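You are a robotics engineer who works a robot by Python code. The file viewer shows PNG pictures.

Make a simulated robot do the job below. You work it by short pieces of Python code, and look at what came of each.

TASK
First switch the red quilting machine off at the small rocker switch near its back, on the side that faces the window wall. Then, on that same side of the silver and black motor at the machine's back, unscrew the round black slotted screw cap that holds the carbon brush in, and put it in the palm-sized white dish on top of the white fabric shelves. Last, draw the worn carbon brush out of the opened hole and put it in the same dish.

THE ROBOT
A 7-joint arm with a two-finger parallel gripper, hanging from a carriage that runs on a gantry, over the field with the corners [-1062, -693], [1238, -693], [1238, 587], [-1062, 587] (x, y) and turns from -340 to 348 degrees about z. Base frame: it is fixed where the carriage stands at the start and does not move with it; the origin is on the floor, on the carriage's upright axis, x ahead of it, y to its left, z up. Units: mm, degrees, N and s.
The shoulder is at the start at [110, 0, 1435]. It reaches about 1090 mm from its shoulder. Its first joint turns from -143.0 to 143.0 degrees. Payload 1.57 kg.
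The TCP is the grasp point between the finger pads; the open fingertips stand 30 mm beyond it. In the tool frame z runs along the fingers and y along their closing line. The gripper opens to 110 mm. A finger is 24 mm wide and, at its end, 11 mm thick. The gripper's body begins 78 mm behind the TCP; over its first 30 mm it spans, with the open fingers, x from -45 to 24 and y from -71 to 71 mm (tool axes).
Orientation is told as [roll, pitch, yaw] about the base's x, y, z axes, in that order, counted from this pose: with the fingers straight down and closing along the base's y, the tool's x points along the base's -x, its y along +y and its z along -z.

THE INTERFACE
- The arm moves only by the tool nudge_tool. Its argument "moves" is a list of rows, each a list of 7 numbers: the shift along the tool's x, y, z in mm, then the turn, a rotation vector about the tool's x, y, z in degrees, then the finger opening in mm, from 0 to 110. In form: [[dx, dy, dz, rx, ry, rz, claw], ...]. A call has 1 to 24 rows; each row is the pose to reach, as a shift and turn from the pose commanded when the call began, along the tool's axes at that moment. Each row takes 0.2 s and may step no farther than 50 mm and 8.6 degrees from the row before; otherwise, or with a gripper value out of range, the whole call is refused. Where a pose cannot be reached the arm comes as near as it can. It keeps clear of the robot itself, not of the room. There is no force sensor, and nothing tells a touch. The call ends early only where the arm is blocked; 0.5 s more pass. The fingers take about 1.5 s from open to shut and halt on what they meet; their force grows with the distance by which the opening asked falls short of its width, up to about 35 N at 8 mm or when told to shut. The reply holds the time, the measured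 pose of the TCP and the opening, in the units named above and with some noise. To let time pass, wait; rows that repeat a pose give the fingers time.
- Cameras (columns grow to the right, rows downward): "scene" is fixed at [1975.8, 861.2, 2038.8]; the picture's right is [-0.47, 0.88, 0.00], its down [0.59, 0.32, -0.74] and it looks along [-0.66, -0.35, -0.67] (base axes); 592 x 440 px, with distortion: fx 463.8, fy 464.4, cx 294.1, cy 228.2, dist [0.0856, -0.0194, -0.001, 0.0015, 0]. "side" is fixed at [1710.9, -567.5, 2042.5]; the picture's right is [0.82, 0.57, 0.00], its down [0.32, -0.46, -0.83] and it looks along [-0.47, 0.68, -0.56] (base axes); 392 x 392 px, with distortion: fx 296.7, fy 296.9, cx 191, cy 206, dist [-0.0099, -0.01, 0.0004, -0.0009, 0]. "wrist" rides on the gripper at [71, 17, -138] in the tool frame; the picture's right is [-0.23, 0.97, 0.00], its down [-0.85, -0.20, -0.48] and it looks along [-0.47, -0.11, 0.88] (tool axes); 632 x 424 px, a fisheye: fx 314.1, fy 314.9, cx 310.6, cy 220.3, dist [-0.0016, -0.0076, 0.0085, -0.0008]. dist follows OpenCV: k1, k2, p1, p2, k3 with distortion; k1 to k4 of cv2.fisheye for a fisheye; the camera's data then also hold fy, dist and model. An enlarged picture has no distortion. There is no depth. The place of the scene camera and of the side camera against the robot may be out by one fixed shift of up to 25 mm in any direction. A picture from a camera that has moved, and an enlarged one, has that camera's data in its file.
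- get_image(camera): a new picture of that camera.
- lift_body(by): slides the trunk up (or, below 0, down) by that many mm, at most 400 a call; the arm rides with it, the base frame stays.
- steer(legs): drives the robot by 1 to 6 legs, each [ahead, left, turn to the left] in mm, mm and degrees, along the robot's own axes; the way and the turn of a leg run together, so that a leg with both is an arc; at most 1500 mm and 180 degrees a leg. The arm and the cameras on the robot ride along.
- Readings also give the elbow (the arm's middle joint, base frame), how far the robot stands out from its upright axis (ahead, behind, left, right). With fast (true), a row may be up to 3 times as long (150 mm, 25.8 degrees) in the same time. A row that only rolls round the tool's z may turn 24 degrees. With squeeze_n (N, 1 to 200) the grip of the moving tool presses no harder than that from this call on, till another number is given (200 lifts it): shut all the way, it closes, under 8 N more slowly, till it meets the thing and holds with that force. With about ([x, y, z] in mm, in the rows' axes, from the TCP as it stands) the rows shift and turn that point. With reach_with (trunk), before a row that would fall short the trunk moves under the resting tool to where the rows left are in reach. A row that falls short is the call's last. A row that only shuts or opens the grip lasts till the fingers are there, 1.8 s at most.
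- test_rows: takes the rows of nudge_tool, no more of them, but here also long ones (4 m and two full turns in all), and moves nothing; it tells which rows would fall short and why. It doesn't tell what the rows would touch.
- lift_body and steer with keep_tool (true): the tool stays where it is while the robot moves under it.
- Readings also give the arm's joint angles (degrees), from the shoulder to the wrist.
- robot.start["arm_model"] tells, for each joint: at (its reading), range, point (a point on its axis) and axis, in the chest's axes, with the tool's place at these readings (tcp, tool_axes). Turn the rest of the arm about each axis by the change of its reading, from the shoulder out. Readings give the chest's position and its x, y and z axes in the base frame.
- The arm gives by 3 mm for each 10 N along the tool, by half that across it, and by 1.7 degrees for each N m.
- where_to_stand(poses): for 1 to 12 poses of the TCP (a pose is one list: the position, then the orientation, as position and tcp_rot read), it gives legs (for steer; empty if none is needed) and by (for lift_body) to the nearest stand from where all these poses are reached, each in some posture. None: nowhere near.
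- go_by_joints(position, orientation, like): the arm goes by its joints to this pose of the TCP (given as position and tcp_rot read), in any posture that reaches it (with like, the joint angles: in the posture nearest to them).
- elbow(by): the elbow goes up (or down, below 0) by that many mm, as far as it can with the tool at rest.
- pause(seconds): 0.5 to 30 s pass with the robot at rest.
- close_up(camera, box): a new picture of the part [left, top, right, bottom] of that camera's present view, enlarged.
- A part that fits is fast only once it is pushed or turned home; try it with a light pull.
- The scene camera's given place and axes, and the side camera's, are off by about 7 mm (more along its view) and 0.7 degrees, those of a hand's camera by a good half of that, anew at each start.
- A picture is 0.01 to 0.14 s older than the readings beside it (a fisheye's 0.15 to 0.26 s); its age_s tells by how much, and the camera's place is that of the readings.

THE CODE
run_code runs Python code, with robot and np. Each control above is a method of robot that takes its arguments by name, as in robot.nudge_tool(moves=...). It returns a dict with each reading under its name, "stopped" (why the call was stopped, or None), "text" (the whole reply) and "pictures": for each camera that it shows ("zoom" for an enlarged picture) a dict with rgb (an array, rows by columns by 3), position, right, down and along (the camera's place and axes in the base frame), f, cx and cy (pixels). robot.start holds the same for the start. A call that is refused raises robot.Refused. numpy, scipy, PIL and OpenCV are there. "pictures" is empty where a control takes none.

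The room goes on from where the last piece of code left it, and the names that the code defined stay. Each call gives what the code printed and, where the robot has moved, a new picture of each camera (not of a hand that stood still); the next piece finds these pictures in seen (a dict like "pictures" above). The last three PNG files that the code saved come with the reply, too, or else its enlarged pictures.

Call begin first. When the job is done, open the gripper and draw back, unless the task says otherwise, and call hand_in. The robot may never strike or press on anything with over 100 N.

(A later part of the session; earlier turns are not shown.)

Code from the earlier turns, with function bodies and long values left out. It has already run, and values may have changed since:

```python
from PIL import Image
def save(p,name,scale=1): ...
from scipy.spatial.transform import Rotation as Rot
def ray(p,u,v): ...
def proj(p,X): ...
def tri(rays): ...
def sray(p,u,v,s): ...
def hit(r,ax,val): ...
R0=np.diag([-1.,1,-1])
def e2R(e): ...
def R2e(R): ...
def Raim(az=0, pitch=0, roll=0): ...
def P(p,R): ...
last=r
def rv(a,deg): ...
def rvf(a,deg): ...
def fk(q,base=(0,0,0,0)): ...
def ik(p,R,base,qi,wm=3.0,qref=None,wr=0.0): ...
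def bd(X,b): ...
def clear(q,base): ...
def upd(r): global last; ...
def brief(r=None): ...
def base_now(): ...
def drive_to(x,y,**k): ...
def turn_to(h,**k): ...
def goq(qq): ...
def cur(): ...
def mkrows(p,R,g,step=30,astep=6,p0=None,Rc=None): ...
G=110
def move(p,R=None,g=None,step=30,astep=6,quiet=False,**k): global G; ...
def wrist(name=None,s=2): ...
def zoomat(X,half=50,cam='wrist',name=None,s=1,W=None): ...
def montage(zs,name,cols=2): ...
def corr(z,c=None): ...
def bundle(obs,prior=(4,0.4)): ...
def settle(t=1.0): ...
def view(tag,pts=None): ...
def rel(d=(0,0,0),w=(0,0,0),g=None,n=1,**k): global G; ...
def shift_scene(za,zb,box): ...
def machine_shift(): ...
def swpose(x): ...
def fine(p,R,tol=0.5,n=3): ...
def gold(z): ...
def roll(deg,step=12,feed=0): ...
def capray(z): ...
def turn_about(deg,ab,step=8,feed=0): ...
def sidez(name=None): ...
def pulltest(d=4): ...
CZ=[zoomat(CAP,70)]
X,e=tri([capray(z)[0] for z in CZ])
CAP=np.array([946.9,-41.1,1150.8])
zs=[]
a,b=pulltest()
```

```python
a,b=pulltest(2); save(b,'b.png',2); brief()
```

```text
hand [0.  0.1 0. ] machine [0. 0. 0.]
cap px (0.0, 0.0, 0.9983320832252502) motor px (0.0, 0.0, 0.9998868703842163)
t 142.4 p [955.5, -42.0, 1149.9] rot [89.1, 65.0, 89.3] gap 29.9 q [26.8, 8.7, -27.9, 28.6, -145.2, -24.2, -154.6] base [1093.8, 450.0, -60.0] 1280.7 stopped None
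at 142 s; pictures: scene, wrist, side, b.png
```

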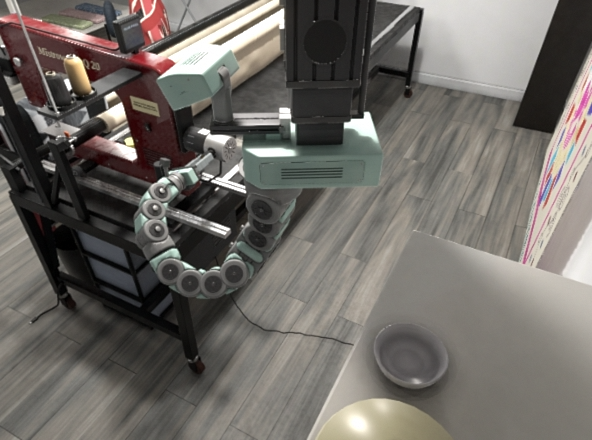

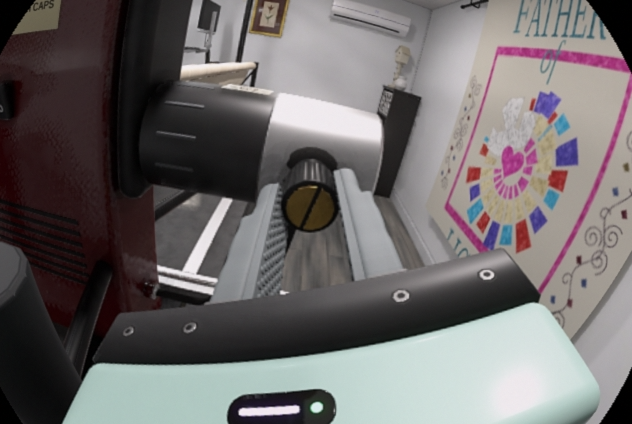

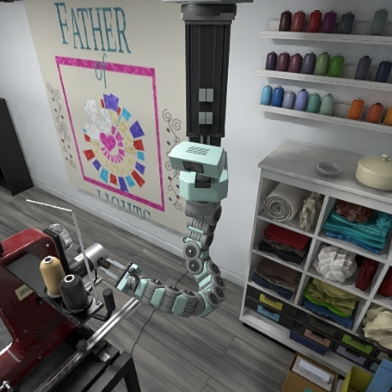

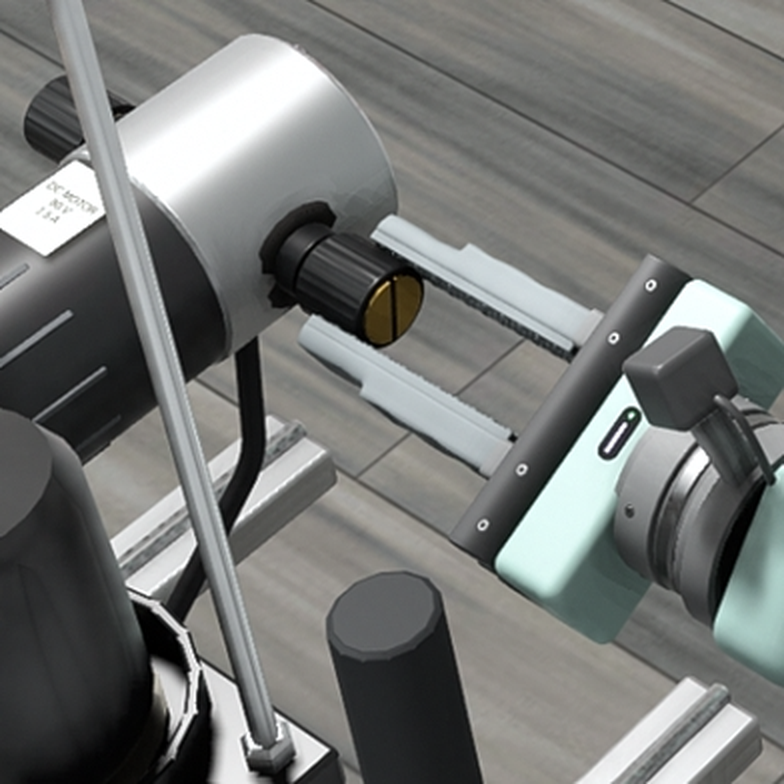

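```python
def regrip_back():
    global CAP
    rel(g=50); settle(0.6); brief()
    CZ=[zoomat(CAP,70)]
    for i in range(2):
        roll(-110); settle(0.8); CZ.append(zoomat(CAP,70))
    brief()
    for z in CZ: print(capray(z)[1:])
    X,e=tri([capray(z)[0] for z in CZ]); print('cap',X,e,'machine',machine_shift()[0])
    montage(CZ,'a.png'); return X
rel((0,0,5.5),n=3); settle(0.6); brief()
CAP=np.array([947.8,-41.1,1150.8])
X=regrip_back()
```

```text
t 143.8 p [955.5, -42.1, 1149.8] rot [89.5, 65.0, 89.4] gap 29.9 q [26.9, 8.6, -27.9, 28.6, -145.1, -24.2, -154.6] base [1093.8, 450.0, -59.9] 1280.7 stopped None
t 145.9 p [954.0, -41.8, 1150.3] rot [89.9, 64.6, 89.9] gap 49.8 q [27.1, 8.6, -27.8, 28.6, -145.1, -24.2, -154.9] base [1093.8, 450.0, -59.9] 1280.7 stopped None
t 152.4 p [955.0, -42.0, 1153.1] rot [89.5, -75.2, 90.8] gap 49.8 q [11.2, 8.8, 0.1, 29.8, -105.3, -33.5, 47.8] base [1093.8, 450.0, -59.9] 1283.1 stopped None
(array([ 947.8 ,  -41.26, 1152.  ]), np.float64(12.411337989348572), np.float64(79.97851236849344))
(array([ 947.8 ,  -42.04, 1150.92]), np.float64(12.329757000750487), np.float64(80.01086219302148))
(array([ 947.8 ,  -43.  , 1149.76]), np.float64(12.208318220891515), np.float64(80.74879299301722))
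cap [ 946.2   -42.11 1150.93] [1.08 0.64 0.65] machine [-0.01  1.33  0.  ]
at 152 s; pictures: scene, wrist, side, a.png
```

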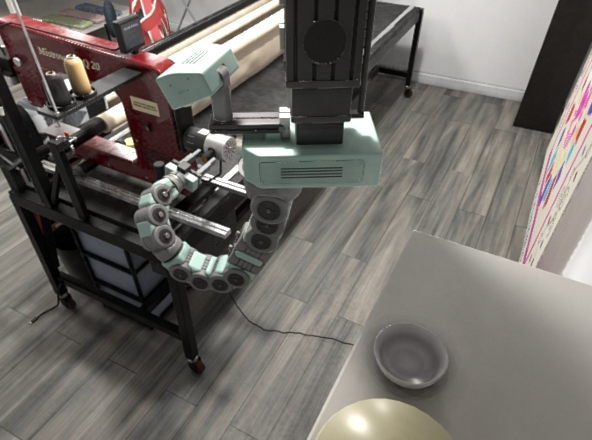

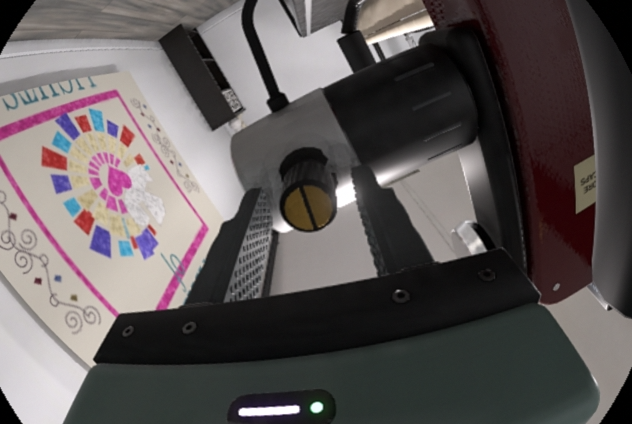

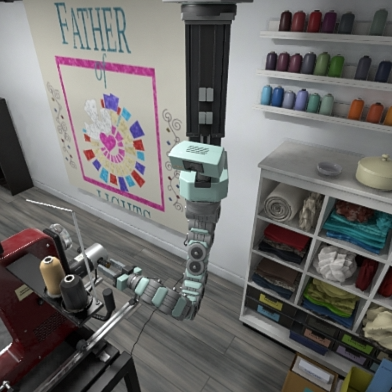

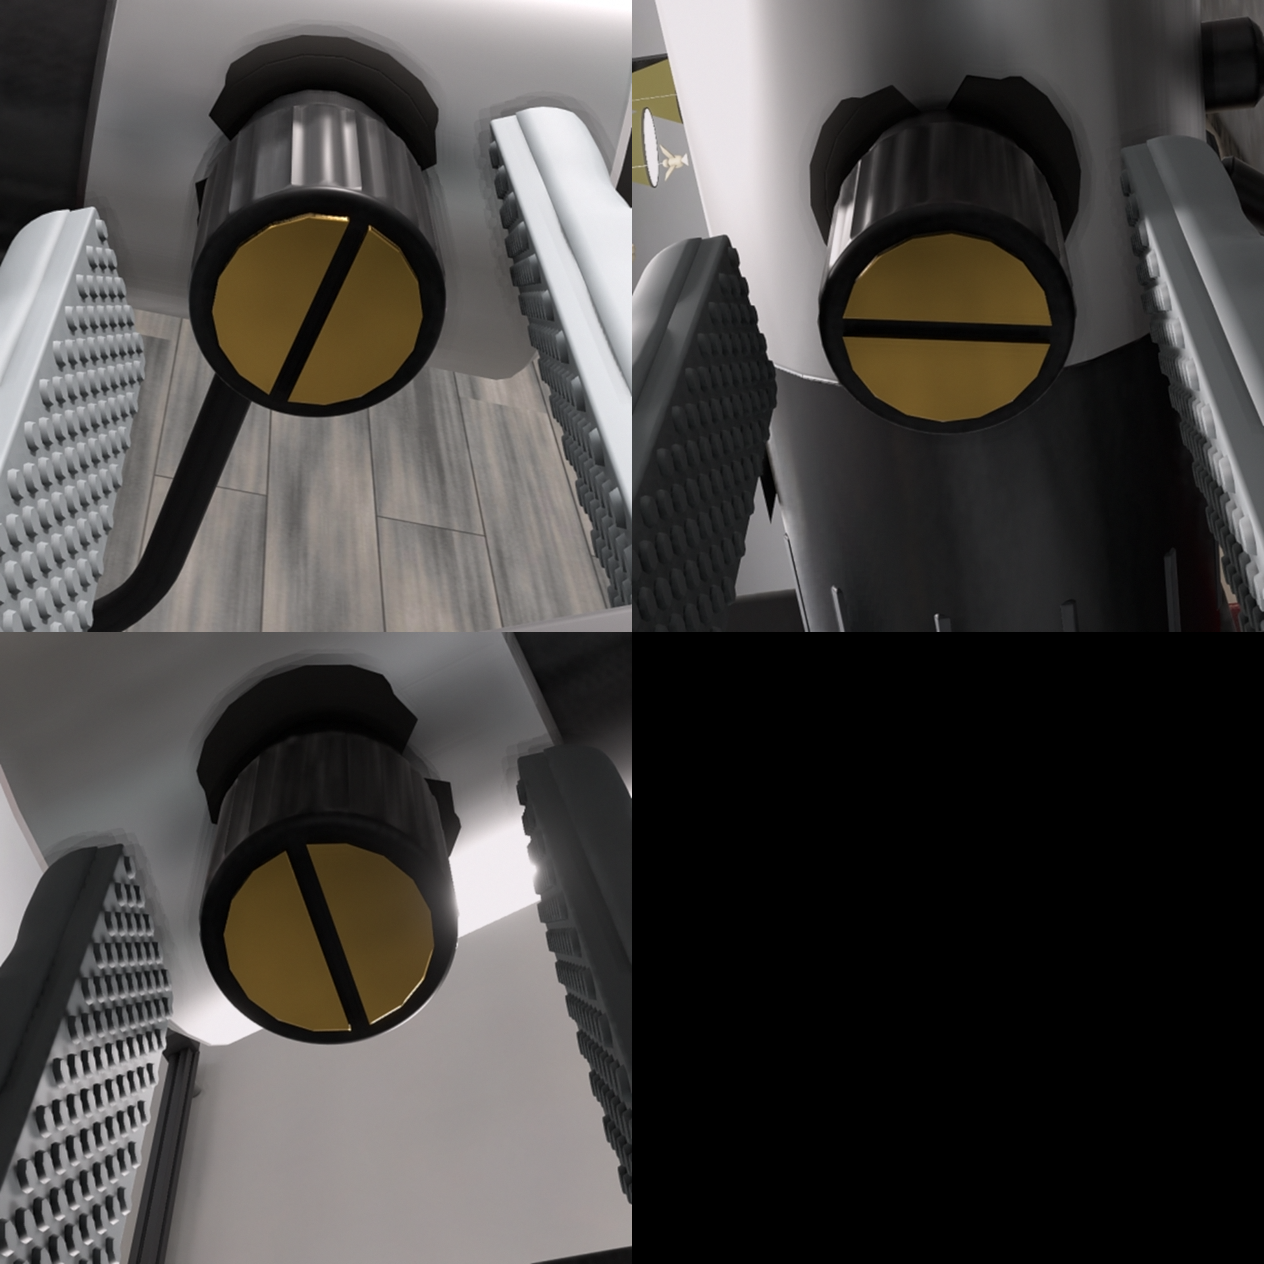

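```python
CAP=np.array([947.5,-41.7,1150.8])
rel(cur()[1].T@np.array([-0.5,0.3,-0.5])); settle(0.6); brief()
def stroke():
    rel(g=0); settle(0.6); brief()
    zs=[]
    for a in (55,55,55,55):
        turn_about(a,[0,0,0],feed=-0.25); settle(0.6); brief(); zs.append(zoomat(CAP,70)); print(capray(zs[-1])[1:],machine_shift()[0])
    montage(zs,'a.png')
stroke()
a,b=pulltest(5); save(b,'b.png',2)
```

```text
t 153.4 p [954.3, -41.8, 1150.8] rot [89.4, -75.2, 90.8] gap 49.8 q [11.2, 8.8, 0.1, 29.8, -105.3, -33.6, 47.9] base [1093.8, 450.0, -59.9] 1283.1 stopped None
t 155.0 p [954.3, -41.4, 1150.7] rot [89.4, -75.2, 90.8] gap 29.8 q [11.2, 8.8, 0.1, 29.8, -105.3, -33.6, 47.9] base [1093.8, 450.0, -59.9] 1283.0 stopped None
t 157.4 p [954.4, -41.6, 1150.5] rot [-89.9, -50.0, -89.8] gap 29.8 q [14.5, 9.0, -6.1, 29.7, -113.2, -31.0, -5.0] base [1093.8, 450.0, -59.9] 1283.1 stopped None
(array([ 947.5 ,  -42.4 , 1149.83]), np.float64(12.252105243083042), np.float64(134.79312332121066)) [-0.08  1.46  0.  ]
t 159.7 p [954.7, -41.7, 1150.4] rot [-90.2, 5.3, -89.7] gap 29.8 q [18.3, 9.1, -13.1, 29.5, -122.7, -28.3, -56.7] base [1093.8, 450.0, -59.9] 1283.3 stopped None
(array([ 947.5 ,  -41.78, 1150.85]), np.float64(12.410601265969582), np.float64(10.20877174537884)) [-0.08  1.46  0.  ]
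t 162.4 p [955.4, -41.6, 1151.3] rot [-89.4, 60.3, -89.4] gap 29.8 q [23.8, 8.9, -22.8, 29.0, -136.8, -25.4, -104.8] base [1093.8, 450.0, -59.9] 1283.2 stopped None
(array([ 947.5 ,  -42.14, 1151.13]), np.float64(12.50833563942705), np.float64(65.30788789997945)) [-0.08  1.46  0.  ]
t 164.8 p [955.1, -41.3, 1151.4] rot [89.6, 64.7, 89.7] gap 29.8 q [27.6, 8.4, -28.9, 28.5, -146.9, -23.9, -153.4] base [1093.8, 450.0, -59.9] 1283.9 stopped None
(array([ 947.5 ,  -41.16, 1150.71]), np.float64(12.429714352857156), np.float64(121.05594935089223)) [-0.32  1.25  0.  ]
hand [ 4.3 -0.1 -0.9] machine [0. 0. 0.]
cap px (4.25, 2.0, 0.9833871126174927) motor px (0.0, 0.0, 0.9999127984046936)
at 167 s; pictures: scene, wrist, side, a.png, b.png
```

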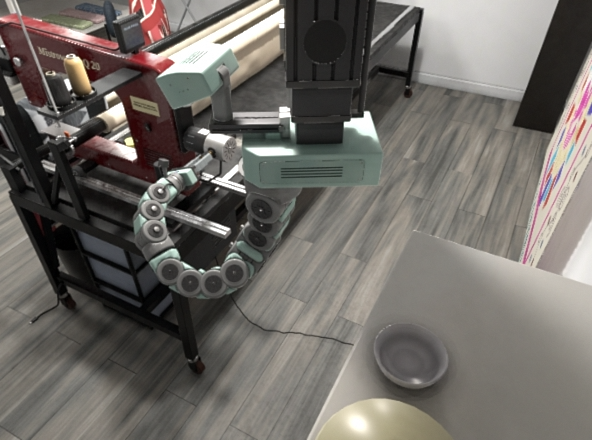

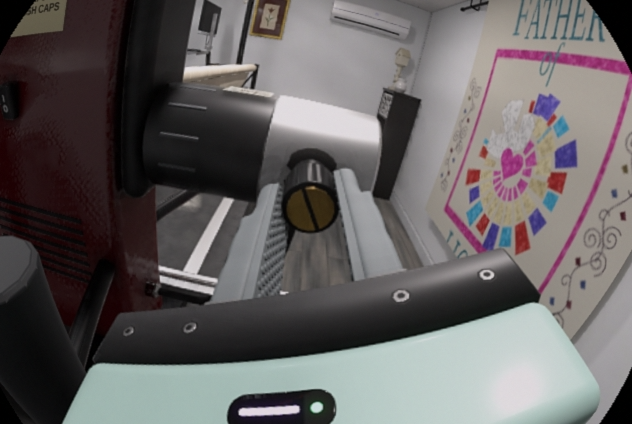

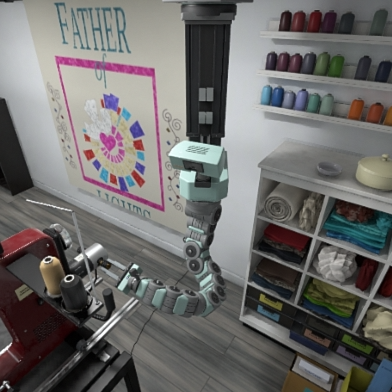

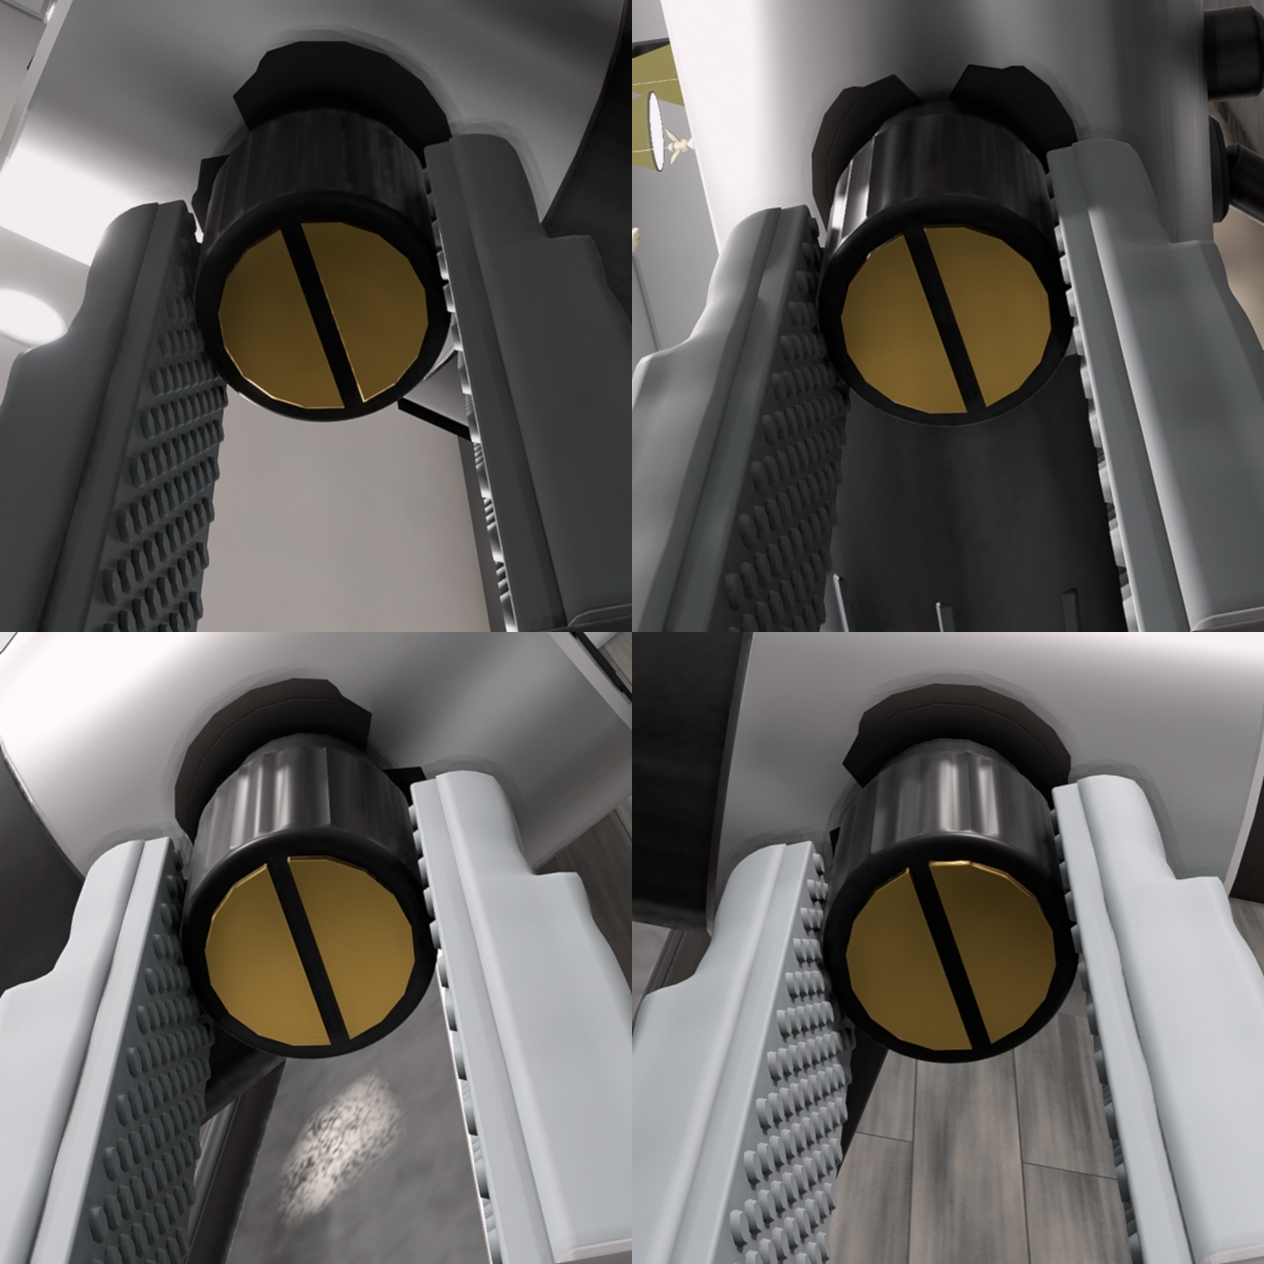

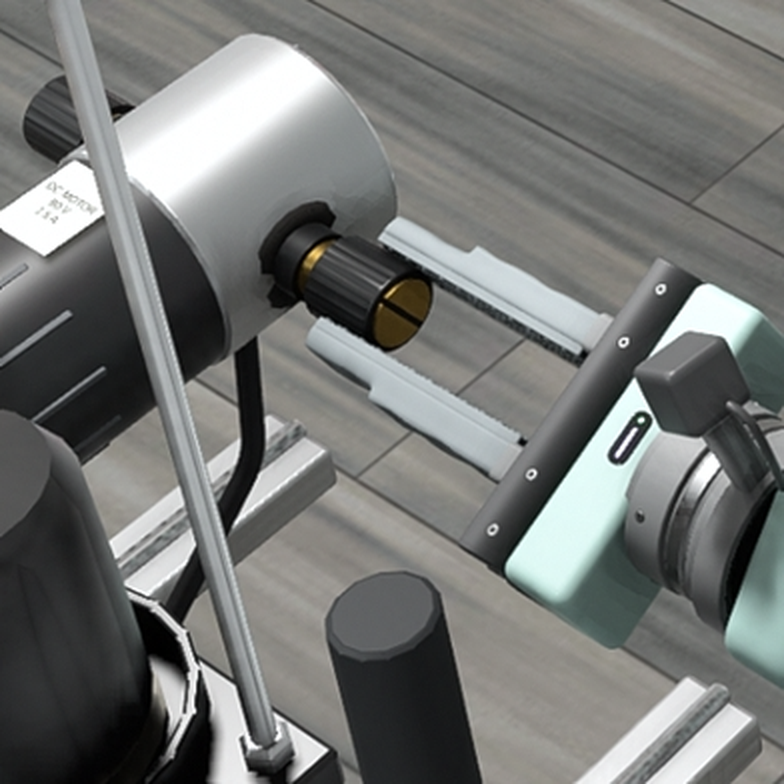

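```python
zs=[]
for d in (8,10,12,20):
    rel((0,0,-d),n=int(d/2)); settle(0.5); brief(); zs.append(sidez())
montage(zs,'a.png'); Image.open('a.png').resize((1254,1254),Image.LANCZOS).save('a.png')
z=zoomat(CAP-[20,0,0],70,name='b.png',s=1.5)
```

```text
t 168.7 p [968.5, -41.0, 1150.8] rot [90.1, 64.9, 90.2] gap 29.8 q [25.9, 8.5, -28.4, 28.3, -147.2, -24.6, -153.0] base [1093.8, 450.0, -59.9] 1283.9 stopped None
t 170.5 p [978.4, -42.0, 1150.9] rot [90.1, 64.9, 90.2] gap 29.8 q [24.7, 8.6, -28.1, 28.0, -147.5, -25.3, -152.7] base [1093.8, 450.0, -59.9] 1283.9 stopped None
t 172.5 p [989.7, -41.9, 1150.8] rot [90.1, 64.9, 90.3] gap 29.8 q [23.4, 8.7, -27.8, 27.8, -148.0, -25.9, -152.5] base [1093.8, 450.0, -59.9] 1283.9 stopped None
t 175.4 p [1010.6, -41.7, 1150.4] rot [90.1, 64.9, 90.2] gap 29.8 q [21.4, 9.0, -27.4, 27.2, -148.5, -27.2, -152.1] base [1093.8, 450.0, -59.9] 1283.9 stopped None
at 175 s; pictures: scene, wrist, side, a.png, b.png
```

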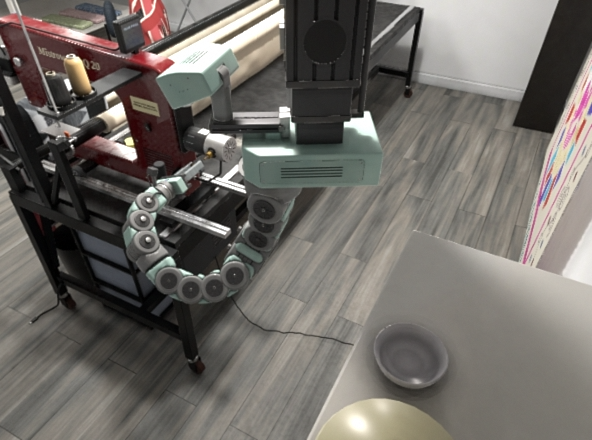

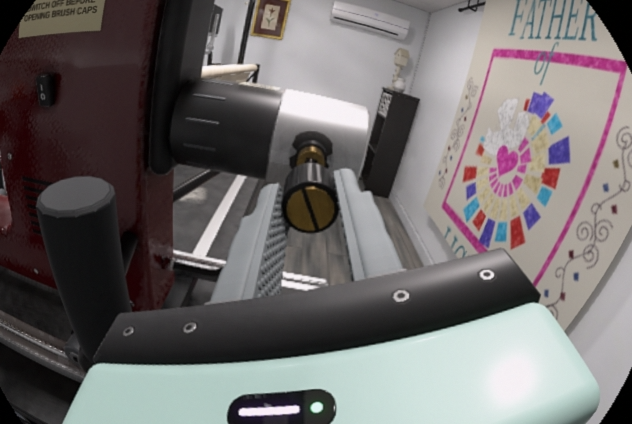

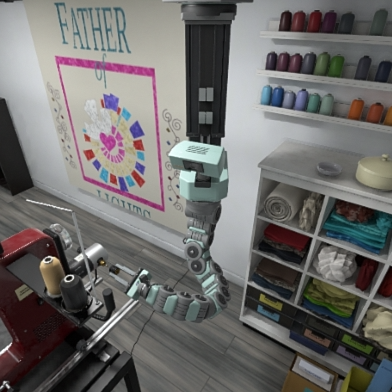

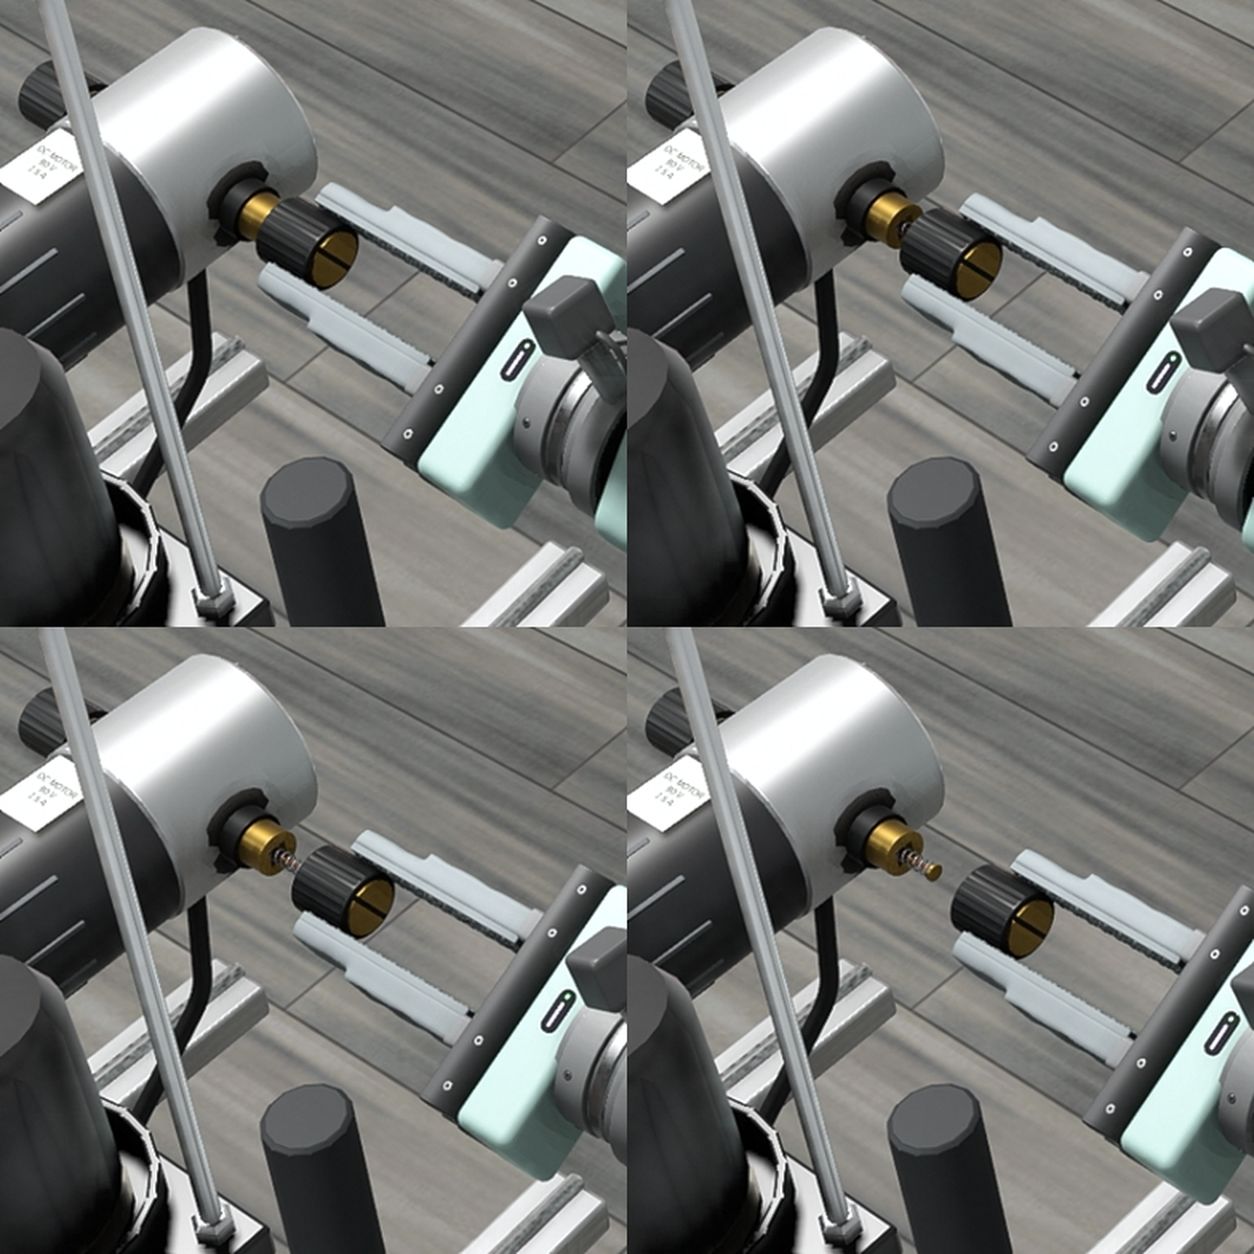

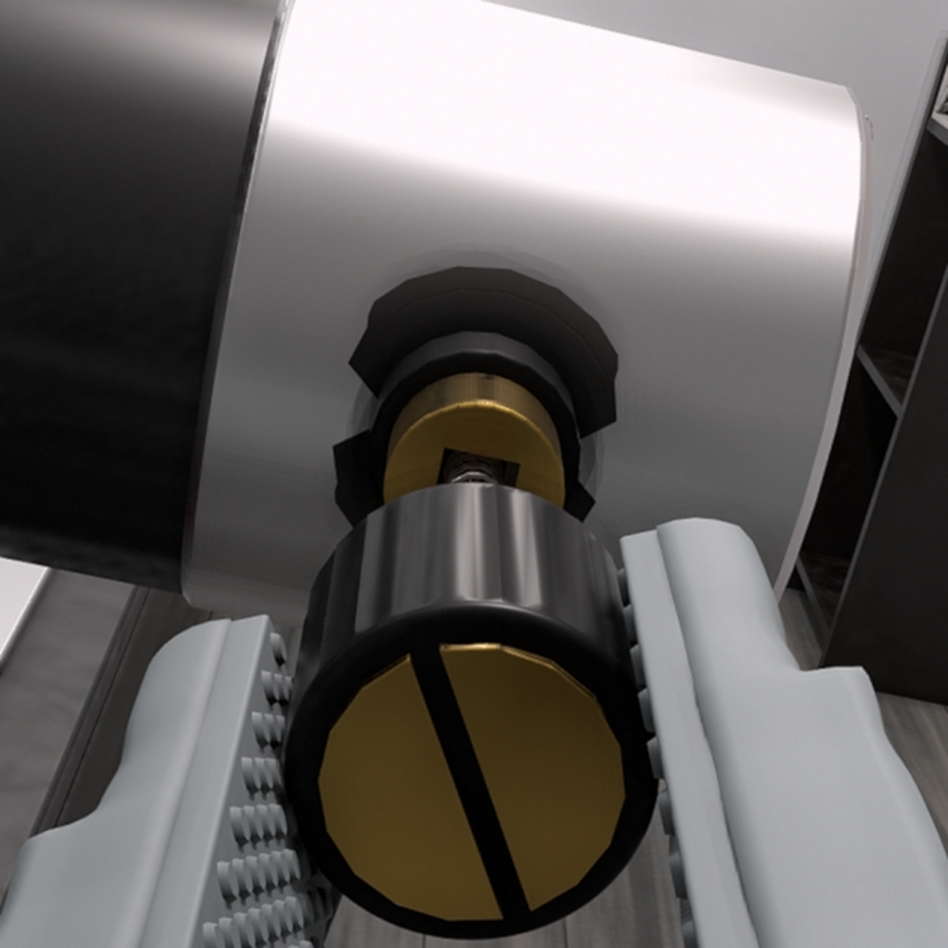

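```python
Q_CAP=np.array(last['joint angles']); BASE_CAP=base_now()
move([1090,-42,1151],Raim(4,0,20),step=12)
z=robot.close_up(camera='scene',box=[350,300,470,410]); ZD1=z['pictures']['zoom']; save(ZD1,'a.png',1.5)
z=robot.close_up(camera='side',box=[295,130,392,210]); ZD2=z['pictures']['zoom']; save(ZD2,'b.png',2)
def Rdown(az,tilt,roll=0):
    # fingers lean by tilt from straight down toward azimuth az; roll=0: camera on the upper/far side
    return rvf([0,0,1],az)@rvf([0,1,0],-tilt)@rvf([0,0,1],180+roll)@R0
DISH=np.array([1544,828,1415.])
for base in [(900,450,1410,30),(1000,400,1410,40),(1100,300,1410,50),(1100,200,1410,50),(1200,200,1410,60),(1000,250,1410,45)]:
    az=np.degrees(np.arctan2(DISH[1]-base[1],DISH[0]-base[0]))
    for tilt in (15,25,35,45):
        for pz in (1415,1500):
            q,e=ik(np.array([*DISH[:2],pz]),Rdown(az,tilt,0),base,np.array([0,30,0,15,0,-35,170.]))
            q2,e2=ik(np.array([*DISH[:2],pz]),Rdown(az,tilt,180),base,np.array([0,30,0,15,0,-35,0.]))
            if e2<1: print(base,round(az),tilt,pz,q2,round(e2,1),clear(q2,base))
```

```text
t 177.2 p [1089.2, -41.9, 1150.4] rot [90.3, 69.9, 94.4] gap 29.8 q [11.3, 9.8, -25.2, 25.9, -148.7, -30.4, -147.4] base [1093.8, 450.0, -59.9] 1282.2 stopped None
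  err [-0.8  0.1 -0.6] [0.09 0.11 0.12]
(1100, 200, 1410, 50) 55 35 1415 [ 50.58  37.   -33.15  13.48  11.65 -39.    24.1 ] 0.7 ('shelf', 109)
(1000, 250, 1410, 45) 47 35 1415 [ 45.81  36.11 -28.98  13.03   8.49 -39.    20.11] 0.1 ('shelf', 110)
at 177 s; pictures: scene, wrist, side, a.png, b.png
```

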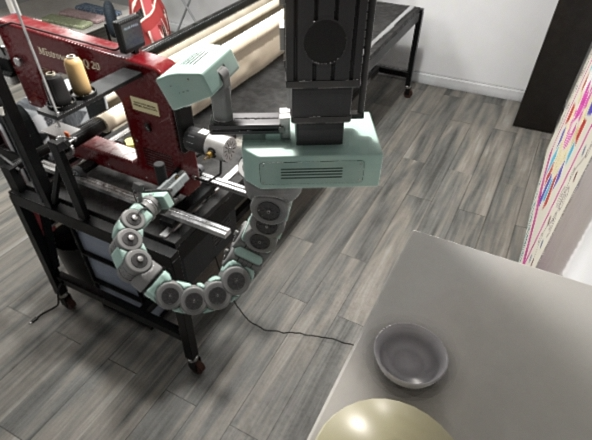

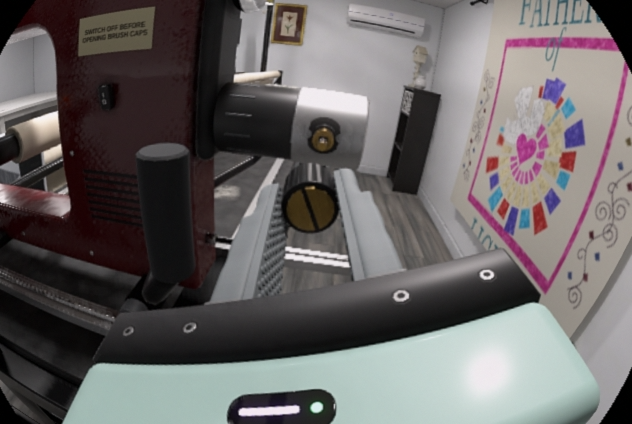

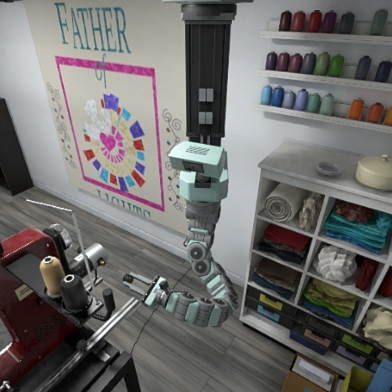

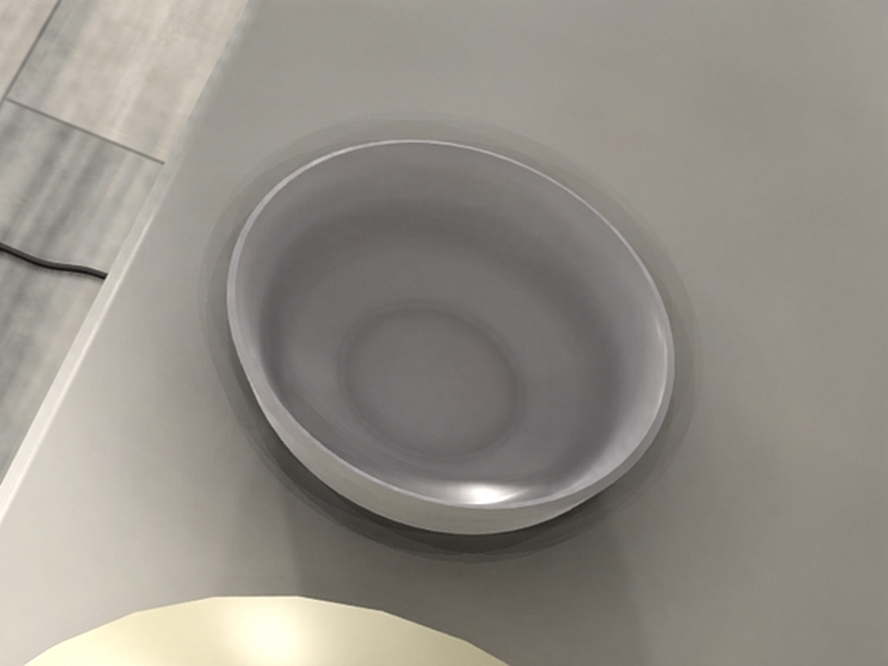

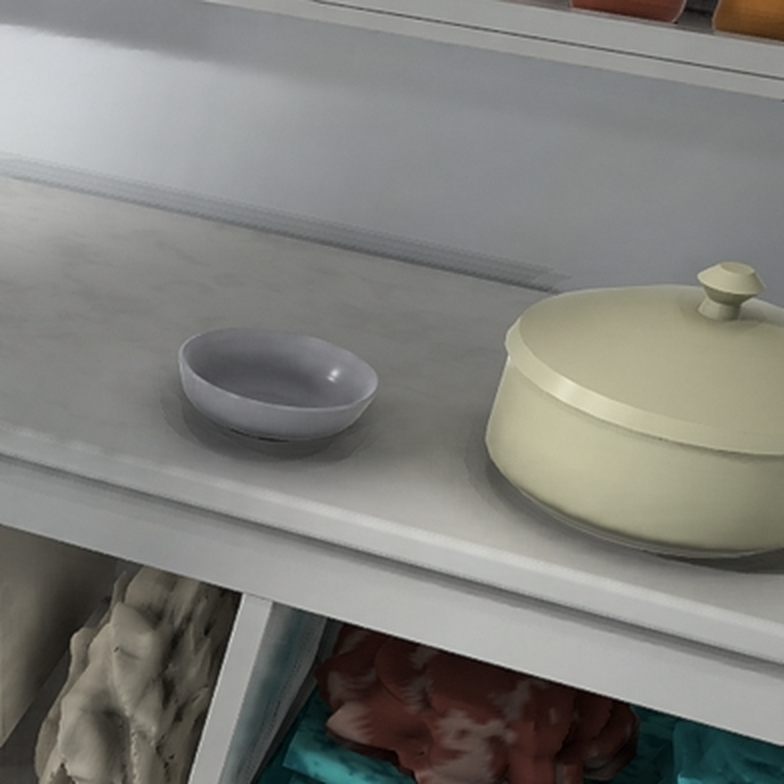

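```python
for dist in (650,750,820,880):
    for tilt in (40,50,60):
        o=[]
        for dz in (0,60,110):
            best=None
            for qi in ([0,35,0,15,0,-35,0.],[40,35,-28,12,10,-35,20.]):
                q,e=ik(np.array([110+dist,0,dz]),Rdown(0,tilt,180),(0,0,0,0),np.array(qi))
                if best is None or e<best[1]-0.3: best=(q,e)
            o.append((np.round(best[0]).astype(int).tolist(),round(best[1])))
        print(dist,tilt,o)
print(Rdown(0,50,180))
```

```text
650 40 [([-59, 35, 36, 15, -6, -39, -22], 13), ([-58, 37, 33, 15, -12, -39, -24], 15), ([-53, 37, 29, 16, -14, -39, -22], 42)]
650 50 [([23, 24, -36, 26, -59, -39, -20], 18), ([57, 35, -36, 17, 0, -39, 20], 15), ([57, 37, -33, 17, 7, -39, 23], 5)]
650 60 [([-10, 22, 28, 30, 55, -39, 28], 0), ([-25, 26, 36, 26, 54, -39, 18], 1), ([-48, 32, 36, 20, 18, -39, -9], 16)]
750 40 [([-30, 34, 20, 13, 1, -37, -11], 0), ([14, 36, -9, 12, 3, -38, 6], 0), ([0, 37, 0, 12, 0, -39, 0], 16)]
750 50 [([30, 29, -24, 18, -17, -36, 4], 0), ([30, 33, -20, 15, -4, -37, 10], 0), ([18, 35, -11, 14, 1, -37, 7], 0)]
750 60 [([-21, 25, 23, 22, 27, -35, 6], 0), ([-26, 29, 23, 20, 19, -35, -2], 0), ([-27, 32, 20, 18, 9, -36, -7], 0)]
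820 40 [([0, 37, 0, 5, 0, -31, 0], 3), ([0, 37, 0, 8, 0, -33, 0], 27), ([0, 37, 0, 9, 0, -34, 0], 51)]
820 50 [([-10, 32, 7, 13, 2, -32, -3], 0), ([0, 36, 0, 9, 0, -31, 0], 0), ([0, 37, 0, 9, 0, -31, 0], 16)]
820 60 [([21, 28, -16, 16, -12, -30, 4], 0), ([10, 31, -8, 15, -4, -31, 3], 0), ([0, 34, 0, 12, 0, -31, 0], 0)]
880 40 [([0, 37, 0, 3, 0, -26, 0], 43), ([0, 37, 0, 6, 0, -28, 0], 64), ([0, 37, 0, 7, 0, -30, 0], 86)]
880 50 [([0, 37, 0, 3, 0, -23, 0], 9), ([0, 37, 0, 5, 0, -26, 0], 30), ([0, 37, 0, 7, 0, -27, 0], 51)]
880 60 [([0, 32, 0, 10, 0, -25, 0], 0), ([0, 36, 0, 5, 0, -23, 0], 0), ([0, 37, 0, 6, 0, -24, 0], 18)]
[[-0.64  0.    0.77]
 [ 0.    1.    0.  ]
 [-0.77  0.   -0.64]]
at 177 s; pictures: none, as the robot has not moved
```

```python
upd(robot.lift_body(by=130));brief()
turn_to(-20);brief()
drive_to(880,400);brief()
qD,e=ik(np.array([110+765,0,95]),Rdown(0,50,-15),(0,0,0,0),np.array([14,35,-9,13,0,-37,-160.])); print(qD,e)
qD2,e=ik(np.array([110+765,0,95]),Rdown(0,50,15),(0,0,0,0),np.array([14,35,-9,13,0,-37,-160.])); print(qD2,e)
qa=np.array(last['joint angles'])
qT=qD if abs(qD[6]+160)<abs(qD2[6]+160) else qD2
for s in np.linspace(0,1,9):
    qq=qa+(qT-qa)*s; pp,RR,pts=fk(qq,base_now()); print(pp,RR[:,2],clear(qq,base_now()),pts[:,1].max())
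```

```text
t 179.4 p [1089.2, -42.5, 1278.8] rot [90.3, 69.9, 94.3] gap 29.8 q [10.7, 9.9, -24.4, 26.0, -147.6, -30.5, -148.3] base [1093.8, 450.0, -59.9] 1409.9 stopped None
t 181.8 p [1407.2, 68.5, 1281.0] rot [90.4, 70.1, 134.2] gap 29.8 q [10.6, 9.9, -24.4, 26.0, -147.7, -30.5, -148.4] base [1094.1, 448.0, -19.9] 1409.9 stopped None
t 183.6 p [1195.1, 18.7, 1281.3] rot [90.4, 70.1, 134.2] gap 29.8 q [10.6, 9.9, -24.4, 26.0, -147.7, -30.5, -148.4] base [886.5, 402.1, -20.3] 1410.9 stopped None
[  23.36   35.8   -14.41   12.57    2.11  -35.26 -155.29] 0.0753797881605471
[  42.29   37.    -26.26   11.69    2.59  -32.64 -172.  ] 34.255289384863985
[1193.4    18.29 1281.43] [-0.72 -0.69  0.  ] ('shelf', 297) 384.7196532416365
[1277.4   -32.11 1269.65] [-0.54 -0.82 -0.19] ('motor', 304) 364.03707832694187
[1372.56  -65.53 1277.12] [-0.31 -0.89 -0.33] ('motor', 302) 364.03707832694187
[1467.43  -79.26 1300.6 ] [-0.06 -0.9  -0.42] ('motor', 300) 364.03707832694187
[1552.75  -73.34 1334.88] [ 0.17 -0.86 -0.48] ('motor', 300) 364.03707832694187
[1621.98  -49.76 1375.01] [ 0.38 -0.76 -0.53] ('motor', 300) 364.03707832694187
[1671.21  -11.42 1417.58] [ 0.54 -0.62 -0.57] ('motor', 302) 364.03707832694187
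[1698.62   38.84 1461.15] [ 0.65 -0.45 -0.61] ('motor', 304) 364.03707832694187
[1703.86   98.63 1505.86] [ 0.72 -0.27 -0.64] ('motor', 308) 364.03707832694187
at 184 s; pictures: scene, wrist, side
```

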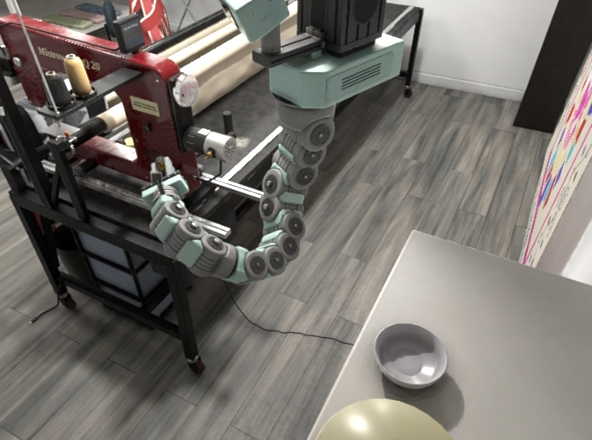

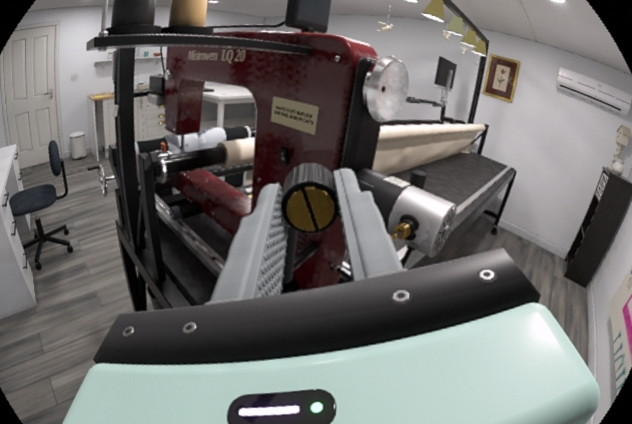

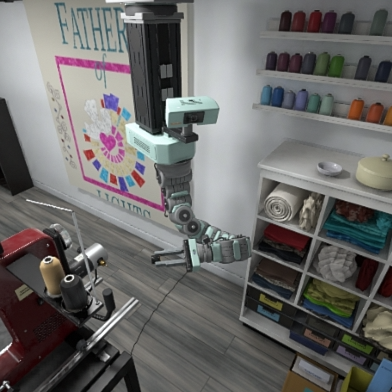

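```python
def follow(poses,test=False):
    out=None
    for i in range(0,len(poses),24):
        p0,Rc=cur()
        rows=[[*map(float,Rc.T@(p-p0)),*map(float,Rot.from_matrix(Rc.T@R).as_rotvec(degrees=True)),float(G)] for p,R in poses[i:i+24]]
        t=robot.test_rows(moves=rows)['text']
        if test or 'every row is in reach' not in t: print(t); return False
        out=upd(robot.nudge_tool(moves=rows)); brief()
        if out['stopped']: print(out['text']); return False
    return True
def qpath(qT,n):
    qa=np.array(last['joint angles']); return [fk(qa+(qT-qa)*s,base_now())[:2] for s in np.linspace(0,1,n+1)[1:]]
Q_MID=np.array(last['joint angles']); BASE_MID=base_now()
qT,e=ik(np.array([110+765,0,90]),Rdown(0,50,-10),(0,0,0,0),qD); print(qT,e); Q_HIGH=qT
follow(qpath(qT,36)); settle()
```

```text
[  25.3    35.71  -15.66   12.55    2.02  -35.05 -159.59] 0.07438333784072605
t 188.8 p [1641.6, -36.6, 1387.8] rot [-5.8, 56.7, 115.2] gap 29.8 q [34.5, 28.4, -27.5, 14.4, -49.1, -33.0, -148.5] base [883.6, 400.4, -20.2] 1409.7 stopped None
t 191.7 p [1702.0, 97.2, 1500.4] rot [-11.3, 49.0, 144.5] gap 29.8 q [28.4, 36.3, -17.1, 11.9, 3.1, -34.6, -158.4] base [883.6, 400.4, -20.2] 1409.7 stopped None
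at 193 s; pictures: scene, wrist, side
```

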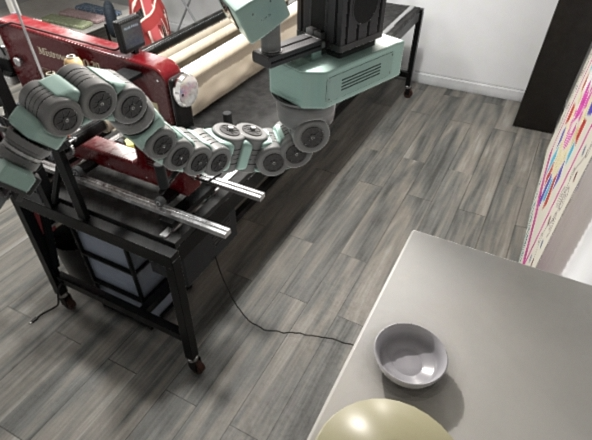

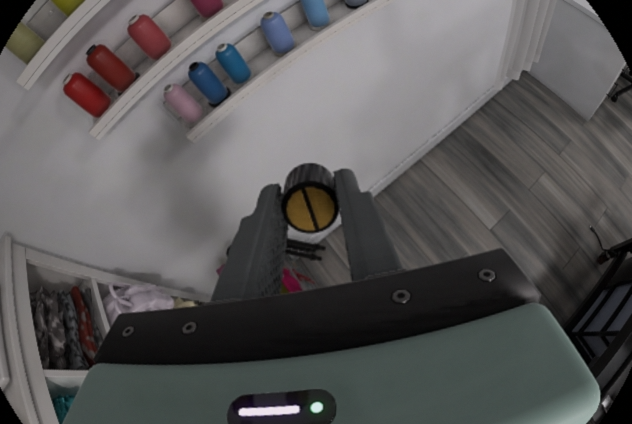

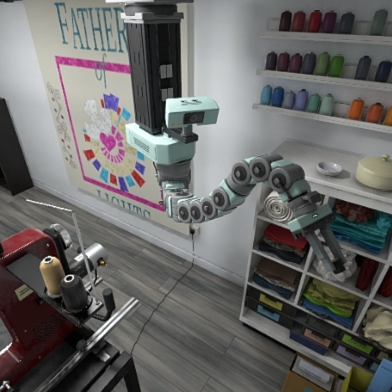

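```python
qn=np.array(last['joint angles']); zc=last['chest position'][2]
for b in [(660,270,zc,-20),(660,270,zc,0),(660,270,zc,20),(660,270,zc,40),(760,270,zc,40),(880,270,zc,40)]:
    print(b,fk(qn,b)[0],clear(qn,b))
drive_to(680,270);brief()
turn_to(15);settle();brief(); WA=wrist('a.png'); WA['tcp']=cur()
turn_to(40);settle();brief(); WB=wrist('b.png'); WB['tcp']=cur()
```

```text
(660, 270, 1409.8, -20) [1478.65  -34.56 1502.81] ('motor', 141)
(660, 270, 1409.8, 0) [1533.44  263.81 1502.81] ('motor', 197)
(660, 270, 1409.8, 20) [1482.89  562.92 1502.81] ('shelf', 255)
(660, 270, 1409.8, 40) [1333.08  826.7  1502.81] ('shelf', 167)
(760, 270, 1409.8, 40) [1433.08  826.7  1502.81] ('shelf', 155)
(880, 270, 1409.8, 40) [1553.08  826.7  1502.81] ('shelf', 154)
t 194.6 p [1499.5, -33.9, 1500.7] rot [-11.4, 49.0, 144.6] gap 29.8 q [28.5, 36.2, -17.2, 12.0, 3.0, -34.6, -158.4] base [678.4, 266.7, -20.0] 1409.8 stopped None
t 197.6 p [1522.6, 499.8, 1499.9] rot [-11.4, 49.1, -179.8] gap 29.8 q [28.5, 36.2, -17.2, 12.0, 3.0, -34.6, -158.4] base [678.1, 265.1, 15.9] 1409.7 stopped None
t 200.2 p [1365.6, 812.1, 1499.7] rot [-11.5, 49.0, -156.8] gap 29.8 q [28.5, 36.2, -17.2, 12.0, 3.0, -34.6, -158.4] base [681.4, 270.7, 38.5] 1409.7 stopped None
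at 200 s; pictures: scene, wrist, side, a.png, b.png
```

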